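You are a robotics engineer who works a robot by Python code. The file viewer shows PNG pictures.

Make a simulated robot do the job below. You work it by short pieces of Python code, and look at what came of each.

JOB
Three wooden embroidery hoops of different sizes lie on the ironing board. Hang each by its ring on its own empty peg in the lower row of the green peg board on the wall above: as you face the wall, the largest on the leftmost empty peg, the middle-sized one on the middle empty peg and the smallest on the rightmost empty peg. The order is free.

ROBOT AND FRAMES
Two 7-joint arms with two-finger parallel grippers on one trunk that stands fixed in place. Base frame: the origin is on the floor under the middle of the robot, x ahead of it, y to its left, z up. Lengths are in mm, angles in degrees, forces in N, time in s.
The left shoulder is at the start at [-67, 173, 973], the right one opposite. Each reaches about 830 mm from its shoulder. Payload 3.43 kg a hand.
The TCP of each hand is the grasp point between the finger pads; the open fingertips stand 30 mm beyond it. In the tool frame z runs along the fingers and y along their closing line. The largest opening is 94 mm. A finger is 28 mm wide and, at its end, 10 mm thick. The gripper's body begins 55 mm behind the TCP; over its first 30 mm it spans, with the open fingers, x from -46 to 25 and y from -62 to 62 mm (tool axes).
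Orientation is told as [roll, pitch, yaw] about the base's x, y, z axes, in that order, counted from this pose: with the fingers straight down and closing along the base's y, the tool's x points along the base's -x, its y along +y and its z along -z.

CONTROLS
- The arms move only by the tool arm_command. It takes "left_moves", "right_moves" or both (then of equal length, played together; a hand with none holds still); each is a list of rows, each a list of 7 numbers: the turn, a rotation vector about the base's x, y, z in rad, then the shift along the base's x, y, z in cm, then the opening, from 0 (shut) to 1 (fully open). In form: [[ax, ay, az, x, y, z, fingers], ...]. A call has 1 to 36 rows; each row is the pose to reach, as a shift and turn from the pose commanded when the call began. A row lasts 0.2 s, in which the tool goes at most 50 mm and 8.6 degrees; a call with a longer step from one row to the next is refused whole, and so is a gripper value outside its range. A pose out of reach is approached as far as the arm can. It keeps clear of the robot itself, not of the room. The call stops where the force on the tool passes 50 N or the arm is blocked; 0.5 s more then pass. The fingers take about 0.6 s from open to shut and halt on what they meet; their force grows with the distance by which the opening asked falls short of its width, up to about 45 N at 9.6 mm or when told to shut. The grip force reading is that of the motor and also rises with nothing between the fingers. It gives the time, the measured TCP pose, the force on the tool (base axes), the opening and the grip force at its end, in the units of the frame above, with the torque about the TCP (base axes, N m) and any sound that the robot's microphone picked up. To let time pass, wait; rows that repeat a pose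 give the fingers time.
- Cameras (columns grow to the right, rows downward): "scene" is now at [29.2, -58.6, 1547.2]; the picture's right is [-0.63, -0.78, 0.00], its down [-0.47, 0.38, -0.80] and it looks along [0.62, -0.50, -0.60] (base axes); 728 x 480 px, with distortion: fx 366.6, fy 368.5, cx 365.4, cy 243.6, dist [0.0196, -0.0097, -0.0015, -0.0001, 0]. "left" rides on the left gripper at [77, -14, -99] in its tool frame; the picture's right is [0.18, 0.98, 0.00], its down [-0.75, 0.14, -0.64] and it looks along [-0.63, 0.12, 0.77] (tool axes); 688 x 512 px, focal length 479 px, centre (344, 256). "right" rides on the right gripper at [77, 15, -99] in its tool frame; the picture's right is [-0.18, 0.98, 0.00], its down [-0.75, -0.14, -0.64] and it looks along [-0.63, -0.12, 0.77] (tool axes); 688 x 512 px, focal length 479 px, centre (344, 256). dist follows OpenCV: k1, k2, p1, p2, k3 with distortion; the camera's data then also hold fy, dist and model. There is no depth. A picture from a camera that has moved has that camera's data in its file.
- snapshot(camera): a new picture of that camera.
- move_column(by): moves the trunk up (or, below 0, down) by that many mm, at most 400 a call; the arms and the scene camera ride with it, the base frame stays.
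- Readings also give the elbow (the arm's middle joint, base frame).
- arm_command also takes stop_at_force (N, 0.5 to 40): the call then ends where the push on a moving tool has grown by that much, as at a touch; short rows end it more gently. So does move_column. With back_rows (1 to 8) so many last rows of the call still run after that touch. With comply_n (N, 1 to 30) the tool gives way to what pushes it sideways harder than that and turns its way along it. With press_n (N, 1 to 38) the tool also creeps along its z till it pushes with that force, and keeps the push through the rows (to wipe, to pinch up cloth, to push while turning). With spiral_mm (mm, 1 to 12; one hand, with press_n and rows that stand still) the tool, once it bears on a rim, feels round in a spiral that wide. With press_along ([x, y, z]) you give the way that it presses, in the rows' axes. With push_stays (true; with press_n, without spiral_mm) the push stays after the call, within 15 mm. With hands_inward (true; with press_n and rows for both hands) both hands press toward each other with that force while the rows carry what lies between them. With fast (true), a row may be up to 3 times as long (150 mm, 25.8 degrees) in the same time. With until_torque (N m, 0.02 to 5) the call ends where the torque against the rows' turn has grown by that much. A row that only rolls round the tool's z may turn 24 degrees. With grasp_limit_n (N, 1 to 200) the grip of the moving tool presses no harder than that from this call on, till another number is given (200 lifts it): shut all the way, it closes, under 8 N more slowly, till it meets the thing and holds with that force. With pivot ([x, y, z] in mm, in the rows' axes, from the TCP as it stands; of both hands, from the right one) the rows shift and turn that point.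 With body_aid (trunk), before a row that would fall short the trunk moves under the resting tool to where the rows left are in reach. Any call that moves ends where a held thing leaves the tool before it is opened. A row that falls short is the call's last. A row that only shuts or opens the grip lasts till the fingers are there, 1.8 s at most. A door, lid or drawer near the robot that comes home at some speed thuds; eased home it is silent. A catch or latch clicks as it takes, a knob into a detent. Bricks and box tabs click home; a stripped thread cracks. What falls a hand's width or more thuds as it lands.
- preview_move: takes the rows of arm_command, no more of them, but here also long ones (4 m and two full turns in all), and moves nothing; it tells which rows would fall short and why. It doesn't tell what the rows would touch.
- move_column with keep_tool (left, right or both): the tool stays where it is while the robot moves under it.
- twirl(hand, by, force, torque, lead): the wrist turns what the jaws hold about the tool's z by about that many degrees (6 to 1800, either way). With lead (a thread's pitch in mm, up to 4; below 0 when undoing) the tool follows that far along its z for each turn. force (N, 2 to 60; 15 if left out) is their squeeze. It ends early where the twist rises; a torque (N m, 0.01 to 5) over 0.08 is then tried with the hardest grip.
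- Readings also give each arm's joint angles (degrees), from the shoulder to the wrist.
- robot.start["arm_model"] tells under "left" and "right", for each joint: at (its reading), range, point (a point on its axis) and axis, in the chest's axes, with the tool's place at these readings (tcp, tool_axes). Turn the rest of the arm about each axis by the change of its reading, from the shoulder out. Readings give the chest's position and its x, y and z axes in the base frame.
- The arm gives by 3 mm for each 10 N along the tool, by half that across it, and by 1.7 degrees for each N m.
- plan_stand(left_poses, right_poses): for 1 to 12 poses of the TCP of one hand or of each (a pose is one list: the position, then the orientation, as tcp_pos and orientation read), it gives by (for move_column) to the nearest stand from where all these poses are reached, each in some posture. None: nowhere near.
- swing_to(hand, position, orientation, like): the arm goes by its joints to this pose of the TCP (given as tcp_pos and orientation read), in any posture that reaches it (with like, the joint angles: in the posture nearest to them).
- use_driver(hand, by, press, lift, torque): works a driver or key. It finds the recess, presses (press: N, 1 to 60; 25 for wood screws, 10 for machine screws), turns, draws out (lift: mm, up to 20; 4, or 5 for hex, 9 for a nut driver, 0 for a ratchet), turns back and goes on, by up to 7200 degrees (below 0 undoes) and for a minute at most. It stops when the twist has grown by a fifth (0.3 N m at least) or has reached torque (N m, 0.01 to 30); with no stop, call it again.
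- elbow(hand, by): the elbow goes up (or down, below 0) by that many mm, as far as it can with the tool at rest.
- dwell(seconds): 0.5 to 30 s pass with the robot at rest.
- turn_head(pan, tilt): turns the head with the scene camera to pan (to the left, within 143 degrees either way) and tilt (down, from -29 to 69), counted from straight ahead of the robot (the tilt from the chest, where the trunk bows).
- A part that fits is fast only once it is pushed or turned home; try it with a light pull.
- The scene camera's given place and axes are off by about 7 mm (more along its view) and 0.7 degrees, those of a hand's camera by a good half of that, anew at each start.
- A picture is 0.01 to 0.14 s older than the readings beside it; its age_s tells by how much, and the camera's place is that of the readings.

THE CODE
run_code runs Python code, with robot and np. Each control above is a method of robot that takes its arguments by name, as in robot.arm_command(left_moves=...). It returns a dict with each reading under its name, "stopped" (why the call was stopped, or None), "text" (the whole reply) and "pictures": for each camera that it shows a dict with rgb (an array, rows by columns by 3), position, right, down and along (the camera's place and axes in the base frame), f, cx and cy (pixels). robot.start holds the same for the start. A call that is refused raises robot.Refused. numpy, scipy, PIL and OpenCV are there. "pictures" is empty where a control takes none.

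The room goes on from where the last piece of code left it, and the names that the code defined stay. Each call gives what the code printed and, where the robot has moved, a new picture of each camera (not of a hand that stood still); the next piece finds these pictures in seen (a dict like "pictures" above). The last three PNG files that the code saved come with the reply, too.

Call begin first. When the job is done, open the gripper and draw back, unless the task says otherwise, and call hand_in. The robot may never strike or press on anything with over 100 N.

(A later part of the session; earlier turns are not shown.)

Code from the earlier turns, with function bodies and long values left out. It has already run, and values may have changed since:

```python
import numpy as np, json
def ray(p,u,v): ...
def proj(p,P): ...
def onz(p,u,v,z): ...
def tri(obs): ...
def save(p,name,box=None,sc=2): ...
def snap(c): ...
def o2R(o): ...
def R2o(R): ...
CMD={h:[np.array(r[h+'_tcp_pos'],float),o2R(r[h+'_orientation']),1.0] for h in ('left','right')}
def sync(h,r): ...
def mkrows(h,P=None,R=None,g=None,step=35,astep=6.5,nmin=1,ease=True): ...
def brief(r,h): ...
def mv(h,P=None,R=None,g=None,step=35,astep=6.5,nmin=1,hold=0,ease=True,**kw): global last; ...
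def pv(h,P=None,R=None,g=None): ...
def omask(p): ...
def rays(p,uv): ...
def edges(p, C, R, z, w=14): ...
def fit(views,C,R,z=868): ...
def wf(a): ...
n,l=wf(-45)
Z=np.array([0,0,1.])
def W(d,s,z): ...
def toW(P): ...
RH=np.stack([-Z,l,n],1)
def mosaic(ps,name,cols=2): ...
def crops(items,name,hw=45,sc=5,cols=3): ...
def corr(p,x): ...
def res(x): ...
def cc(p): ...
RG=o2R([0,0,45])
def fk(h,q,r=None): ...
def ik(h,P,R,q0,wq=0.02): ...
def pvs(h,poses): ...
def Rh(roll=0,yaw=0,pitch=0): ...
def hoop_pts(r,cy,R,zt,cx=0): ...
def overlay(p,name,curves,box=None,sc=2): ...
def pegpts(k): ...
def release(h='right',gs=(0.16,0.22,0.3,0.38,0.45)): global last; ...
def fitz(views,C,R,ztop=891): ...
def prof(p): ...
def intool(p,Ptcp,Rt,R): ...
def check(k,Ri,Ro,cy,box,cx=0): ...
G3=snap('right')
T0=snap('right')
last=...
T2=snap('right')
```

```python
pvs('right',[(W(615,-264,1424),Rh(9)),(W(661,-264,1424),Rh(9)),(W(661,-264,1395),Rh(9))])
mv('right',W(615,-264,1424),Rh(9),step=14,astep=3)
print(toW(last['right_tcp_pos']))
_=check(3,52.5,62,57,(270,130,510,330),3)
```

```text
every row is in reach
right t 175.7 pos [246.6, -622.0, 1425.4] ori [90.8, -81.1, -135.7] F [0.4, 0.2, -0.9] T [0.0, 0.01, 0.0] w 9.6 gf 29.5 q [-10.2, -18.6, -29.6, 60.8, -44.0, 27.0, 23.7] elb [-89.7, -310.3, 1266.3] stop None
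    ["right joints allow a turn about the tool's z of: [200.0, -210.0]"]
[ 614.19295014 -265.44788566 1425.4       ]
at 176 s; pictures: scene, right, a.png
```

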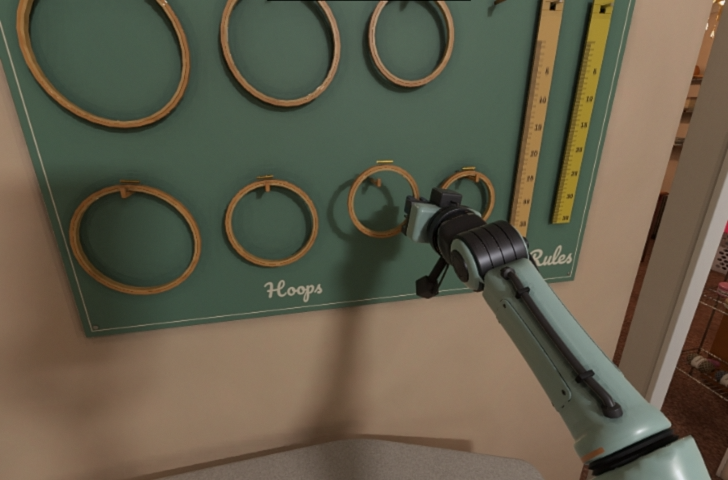

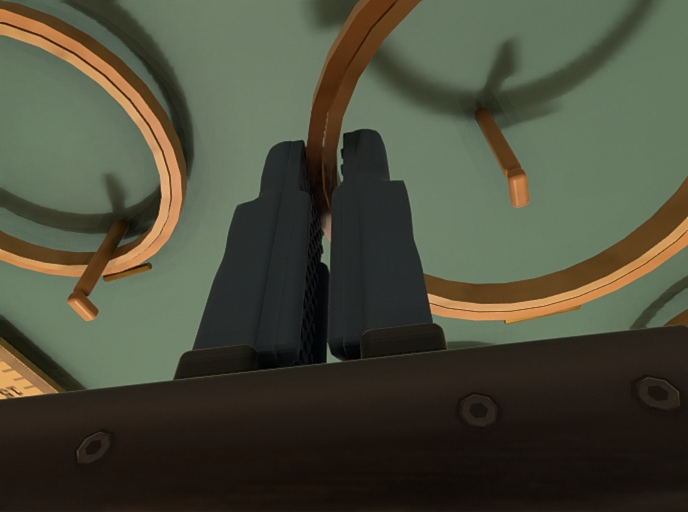

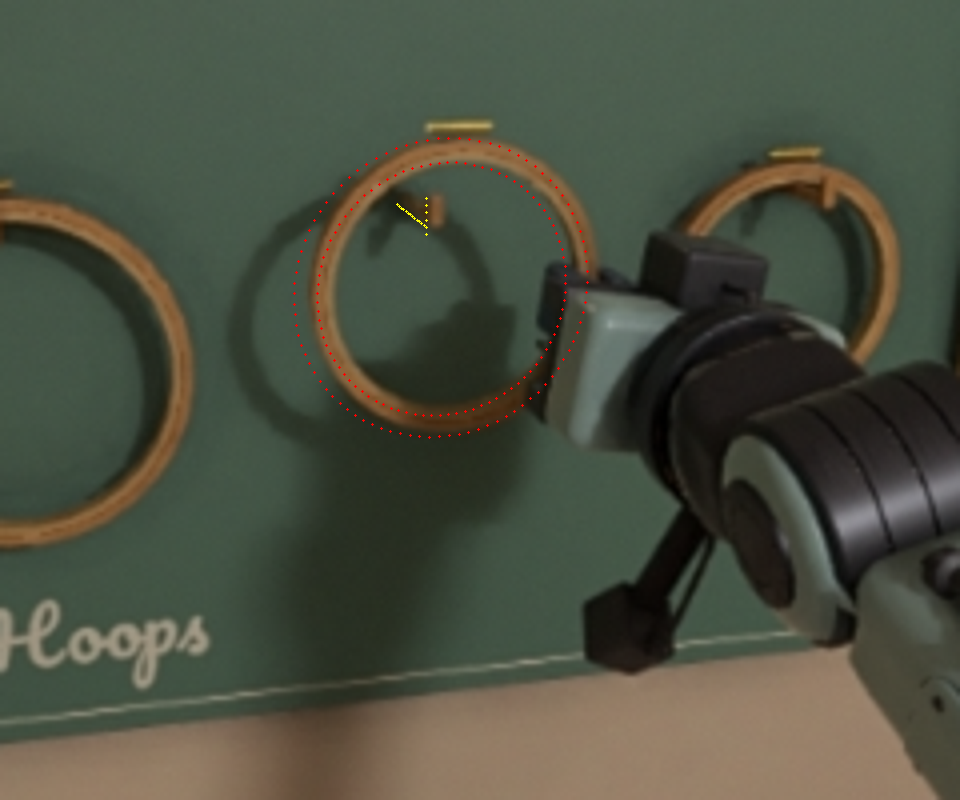

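```python
mv('right',W(620,-262.5,1423),Rh(9),step=5)
mv('right',W(661,-262.5,1423),Rh(9),step=4,ease=False,stop_at_force=3)
save(snap('right'),'b.png',sc=1)
if not last['stopped']:
    mv('right',W(661,-262.5,1409),Rh(9),step=4,ease=False,stop_at_force=3)
if not last['stopped']:
    mv('right',W(661,-262.5,1391),Rh(9),step=1,ease=False,stop_at_force=2.5)
print(toW(last['right_tcp_pos']))
_=check(3,52.5,62,57,(270,130,510,330),3)
```

```text
right t 176.4 pos [250.8, -624.0, 1424.2] ori [91.0, -81.2, -136.0] F [0.3, 0.4, 0.4] T [0.01, 0.02, 0.01] w 9.6 gf 30.4 q [-10.8, -17.9, -30.6, 60.2, -43.4, 26.6, 23.5] elb [-84.8, -309.7, 1263.8] stop None
    ["right joints allow a turn about the tool's z of: [200.0, -210.0]"]
right t 179.2 pos [280.4, -653.5, 1424.8] ori [90.8, -81.2, -135.7] F [-0.2, -0.3, -0.1] T [-0.02, -0.01, -0.02] w 9.6 gf 29.9 q [-33.4, -9.1, -60.2, 46.2, -24.9, 27.7, 10.0] elb [-30.8, -324.0, 1257.2] stop None
    ["right joints allow a turn about the tool's z of: [170.0, -200.0]"]
right t 180.5 pos [280.1, -654.9, 1411.2] ori [90.9, -81.2, -136.0] F [-0.1, 0.2, -0.1] T [-0.03, 0.02, 0.0] w 9.6 gf 29.2 q [-25.5, -11.1, -51.7, 52.6, -30.0, 23.9, 14.3] elb [-47.0, -322.6, 1257.6] stop None
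    ["right joints allow a turn about the tool's z of: [180.0, -200.0]"]
!! off by 9.4 0.2
right t 183.6 pos [279.4, -653.3, 1400.1] ori [91.5, -81.0, -136.4] F [-0.4, -0.1, 0.8] T [0.03, -0.08, 0.02] w 9.6 gf 29.9 q [-20.8, -12.3, -47.4, 56.7, -32.7, 21.4, 17.3] elb [-54.4, -320.8, 1259.4] stop stopped in row 13 (right hand): the force on the tool changed by as much as was asked; the commanded pose now lies on the row's line, as far along as the tool got
    ["right joints allow a turn about the tool's z of: [180.0, -210.0]", "stopped in row 13 (right hand): the force on the tool changed by as much as was asked; the commanded pose now lies on the row's line, as far along as the tool got"]
[ 659.51849481 -264.38722549 1400.1       ]
at 184 s; pictures: scene, right, b.png, a.png
```

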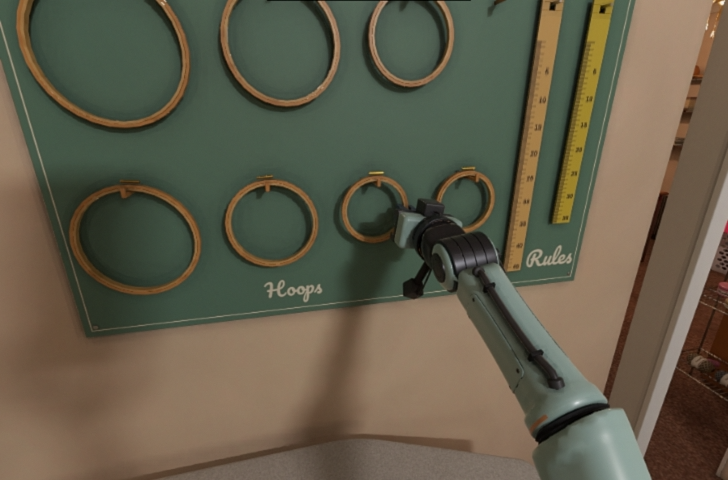

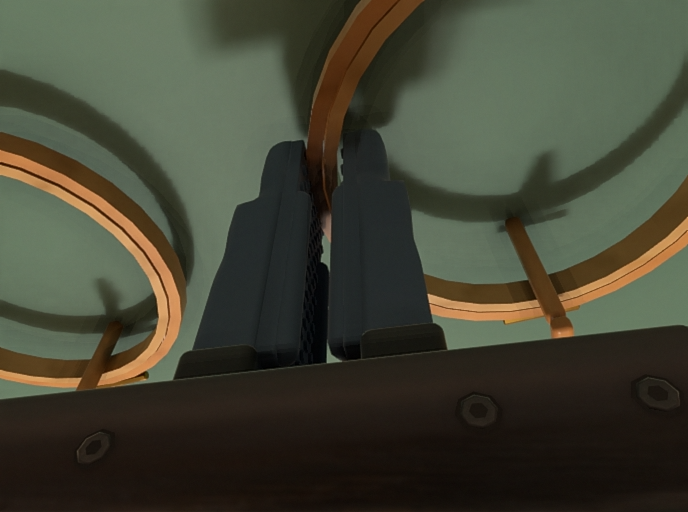

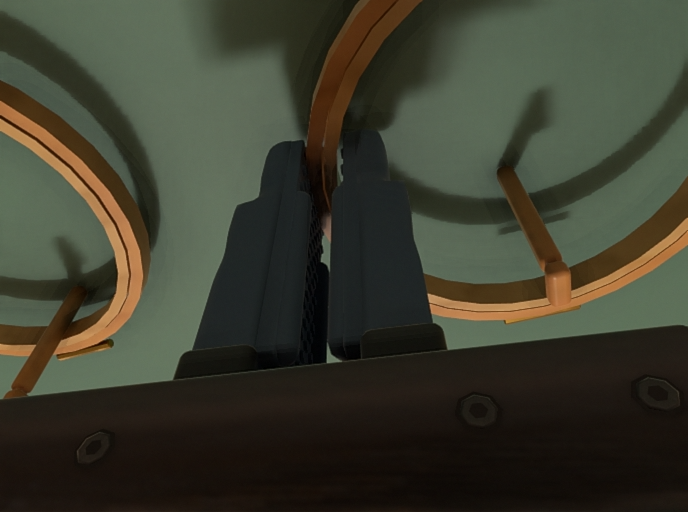

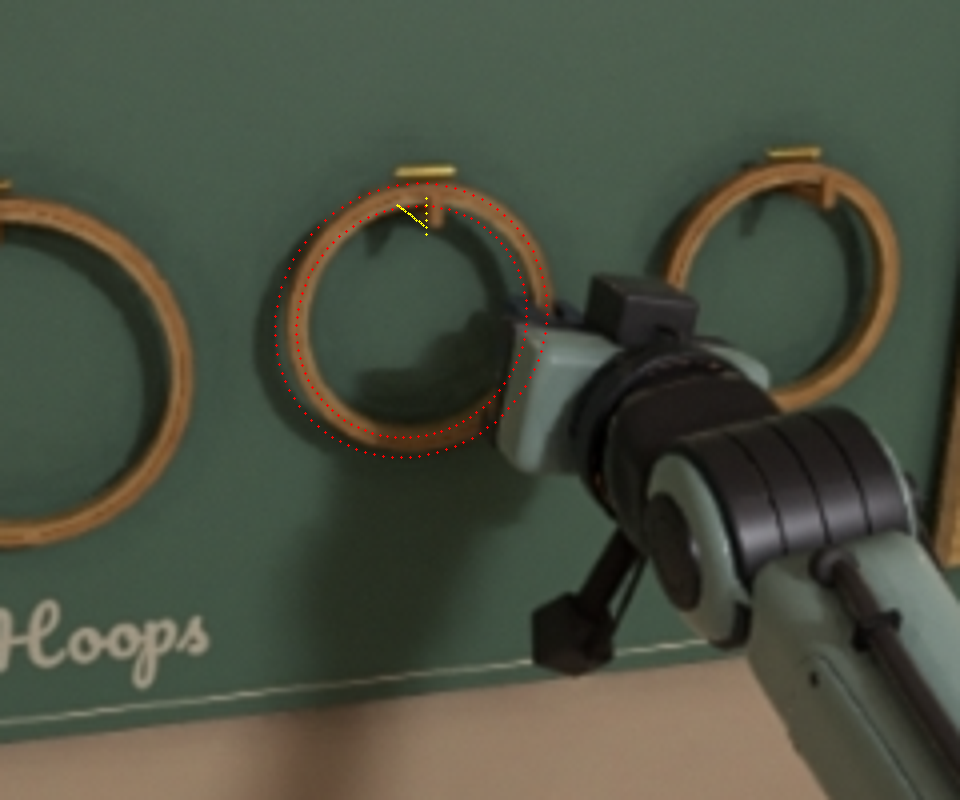

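```python
release(gs=(0.15,0.22,0.29,0.36))
r=robot.dwell(seconds=1.5); sync('right',r)
save(snap('scene'),'a.png',(270,130,510,330),4)
```

```text
right t 185.4 pos [280.9, -653.4, 1400.6] ori [91.2, -81.0, -136.1] F [-0.1, 0.0, -0.3] T [0.03, -0.01, 0.0] w 33.3 gf 0.1 q [-21.5, -12.2, -48.2, 56.4, -32.1, 21.4, 16.8] elb [-52.0, -321.3, 1262.0] stop None
    ["right joints allow a turn about the tool's z of: [180.0, -210.0]"]
at 187 s; pictures: scene, right, a.png
```

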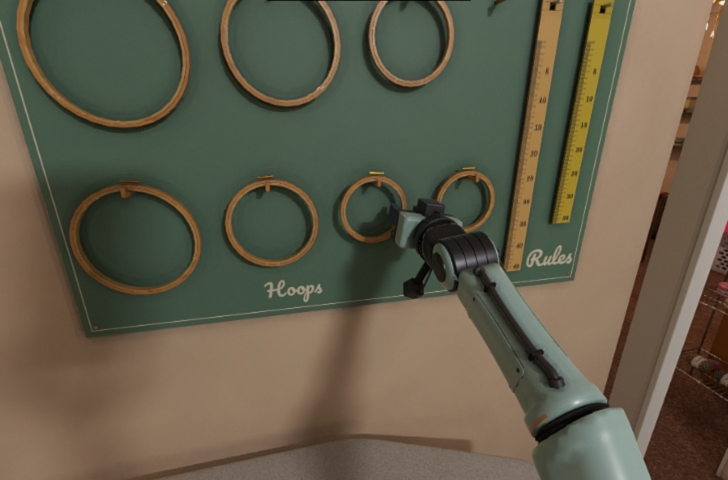

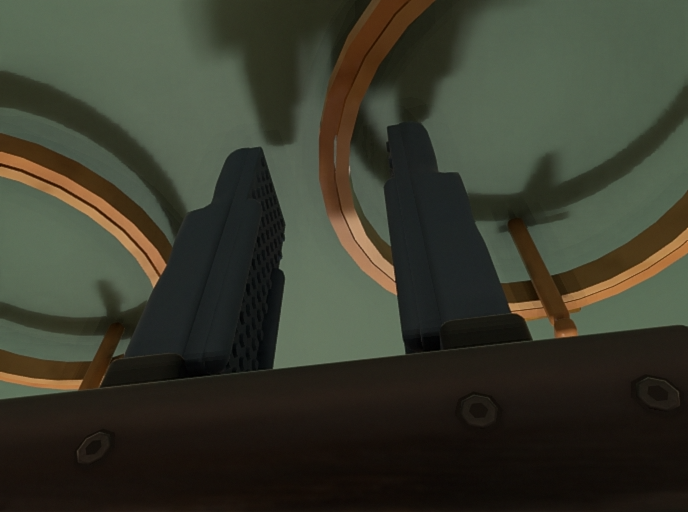

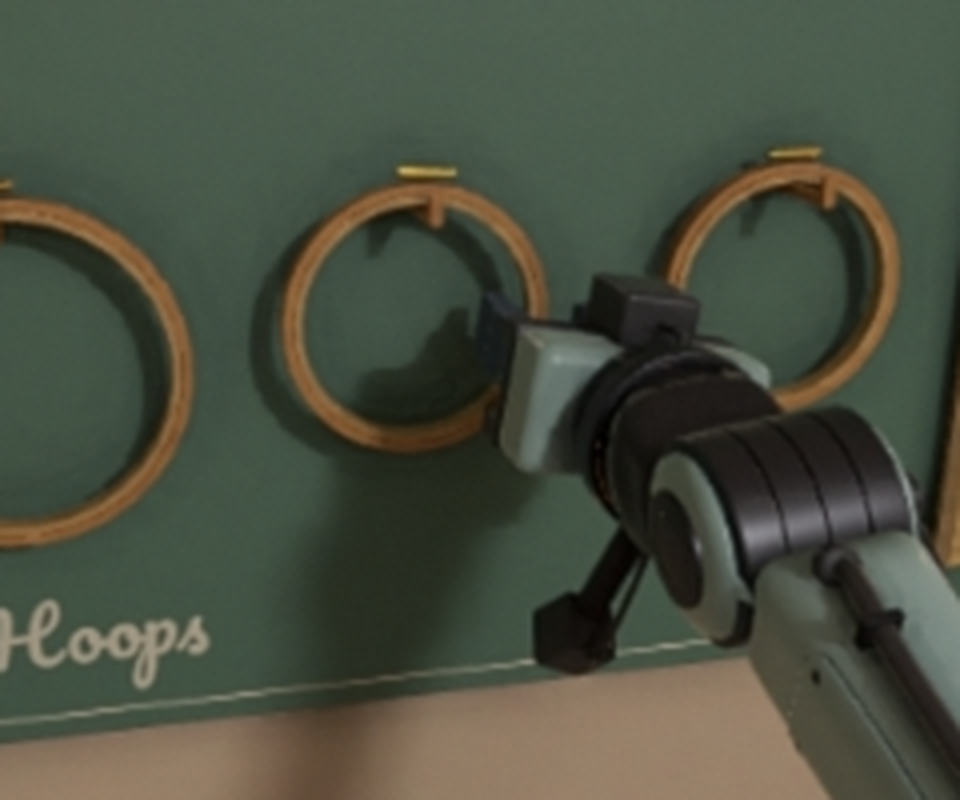

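```python
mv('right',CMD['right'][0]-50*n,step=8)
mv('right',W(520,-250,1375),RH,step=20)
save(snap('right'),'b.png',sc=1)
pv('right',W(430,-270,1150),RG)
mv('right',W(430,-270,1150),RG,g=1.0,step=25,astep=5.5)
robot.turn_head(pan=-45,tilt=5)
robot.dwell(seconds=5)
F=snap('scene'); save(F,'a.png',(150,70,728,450),2.4)
robot.turn_head(pan=-38.8,tilt=36.9)
```

```text
right t 189.1 pos [245.0, -618.7, 1402.1] ori [91.2, -81.0, -136.0] F [0.1, 0.6, -0.5] T [-0.04, 0.01, 0.03] w 33.3 gf 0.1 q [-1.4, -20.8, -25.6, 69.9, -44.6, 20.5, 28.1] elb [-99.9, -299.0, 1271.9] stop None
    ["right joints allow a turn about the tool's z of: [210.0, -210.0]"]
right t 190.9 pos [189.6, -543.6, 1374.9] ori [-33.8, -89.8, -11.5] F [-0.5, 0.6, -0.1] T [-0.04, 0.01, 0.0] w 33.3 gf 0.0 q [19.0, -36.4, -8.5, 94.0, -55.1, 16.5, 35.1] elb [-174.7, -221.4, 1274.5] stop None
    ["right joints allow a turn about the tool's z of: [240.0, -220.0]"]
every row is in reach
right t 196.1 pos [111.5, -495.8, 1149.6] ori [-0.2, 0.1, 44.7] F [-0.3, 0.0, -0.2] T [0.03, 0.0, -0.01] w 93.5 gf 0.0 q [-28.1, -27.4, -38.5, 76.7, -36.6, 107.1, -72.1] elb [-124.2, -349.1, 1238.8] stop None
    ["right joints allow a turn about the tool's z of: [270.0, -110.0]"]
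at 204 s; pictures: scene, right, b.png, a.png
```

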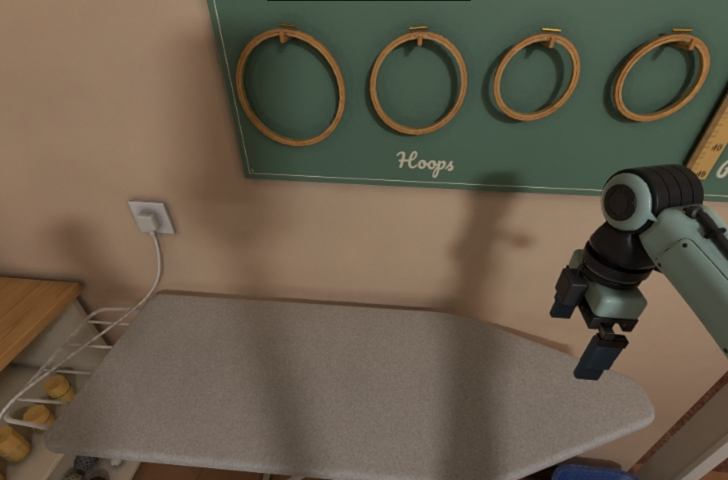

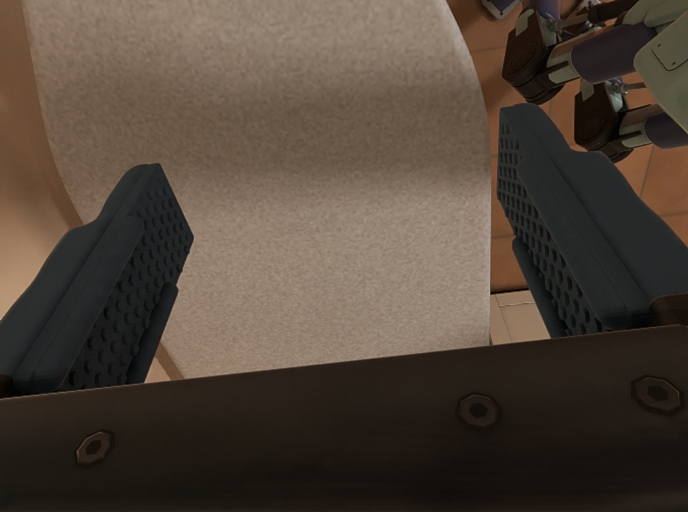

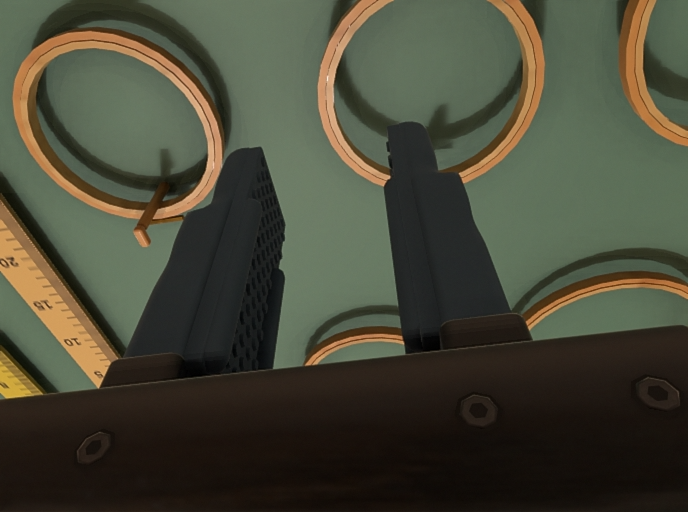

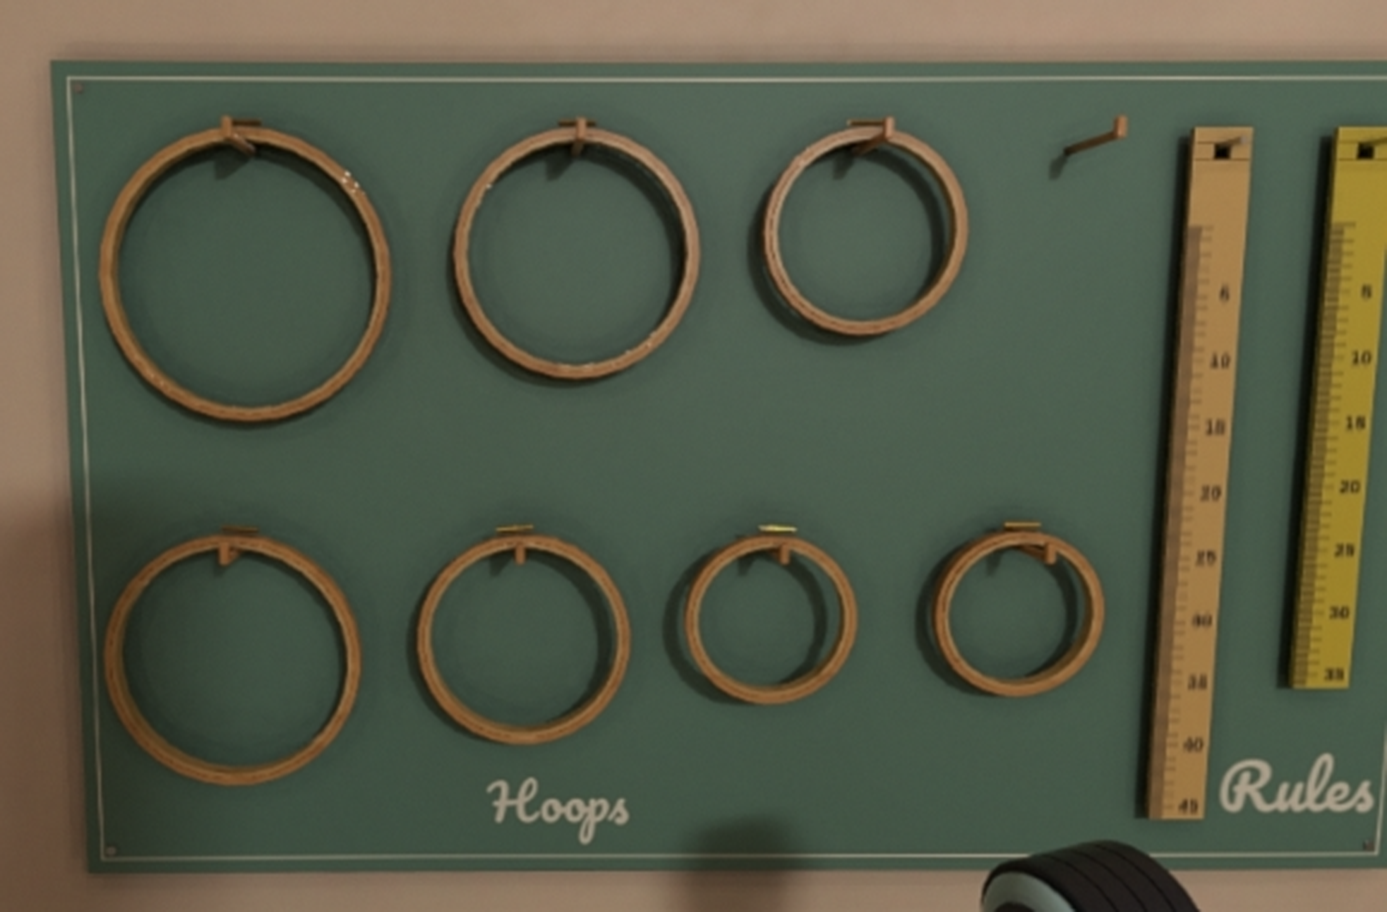

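Request:
hand_in()

```text
Handed in.
```

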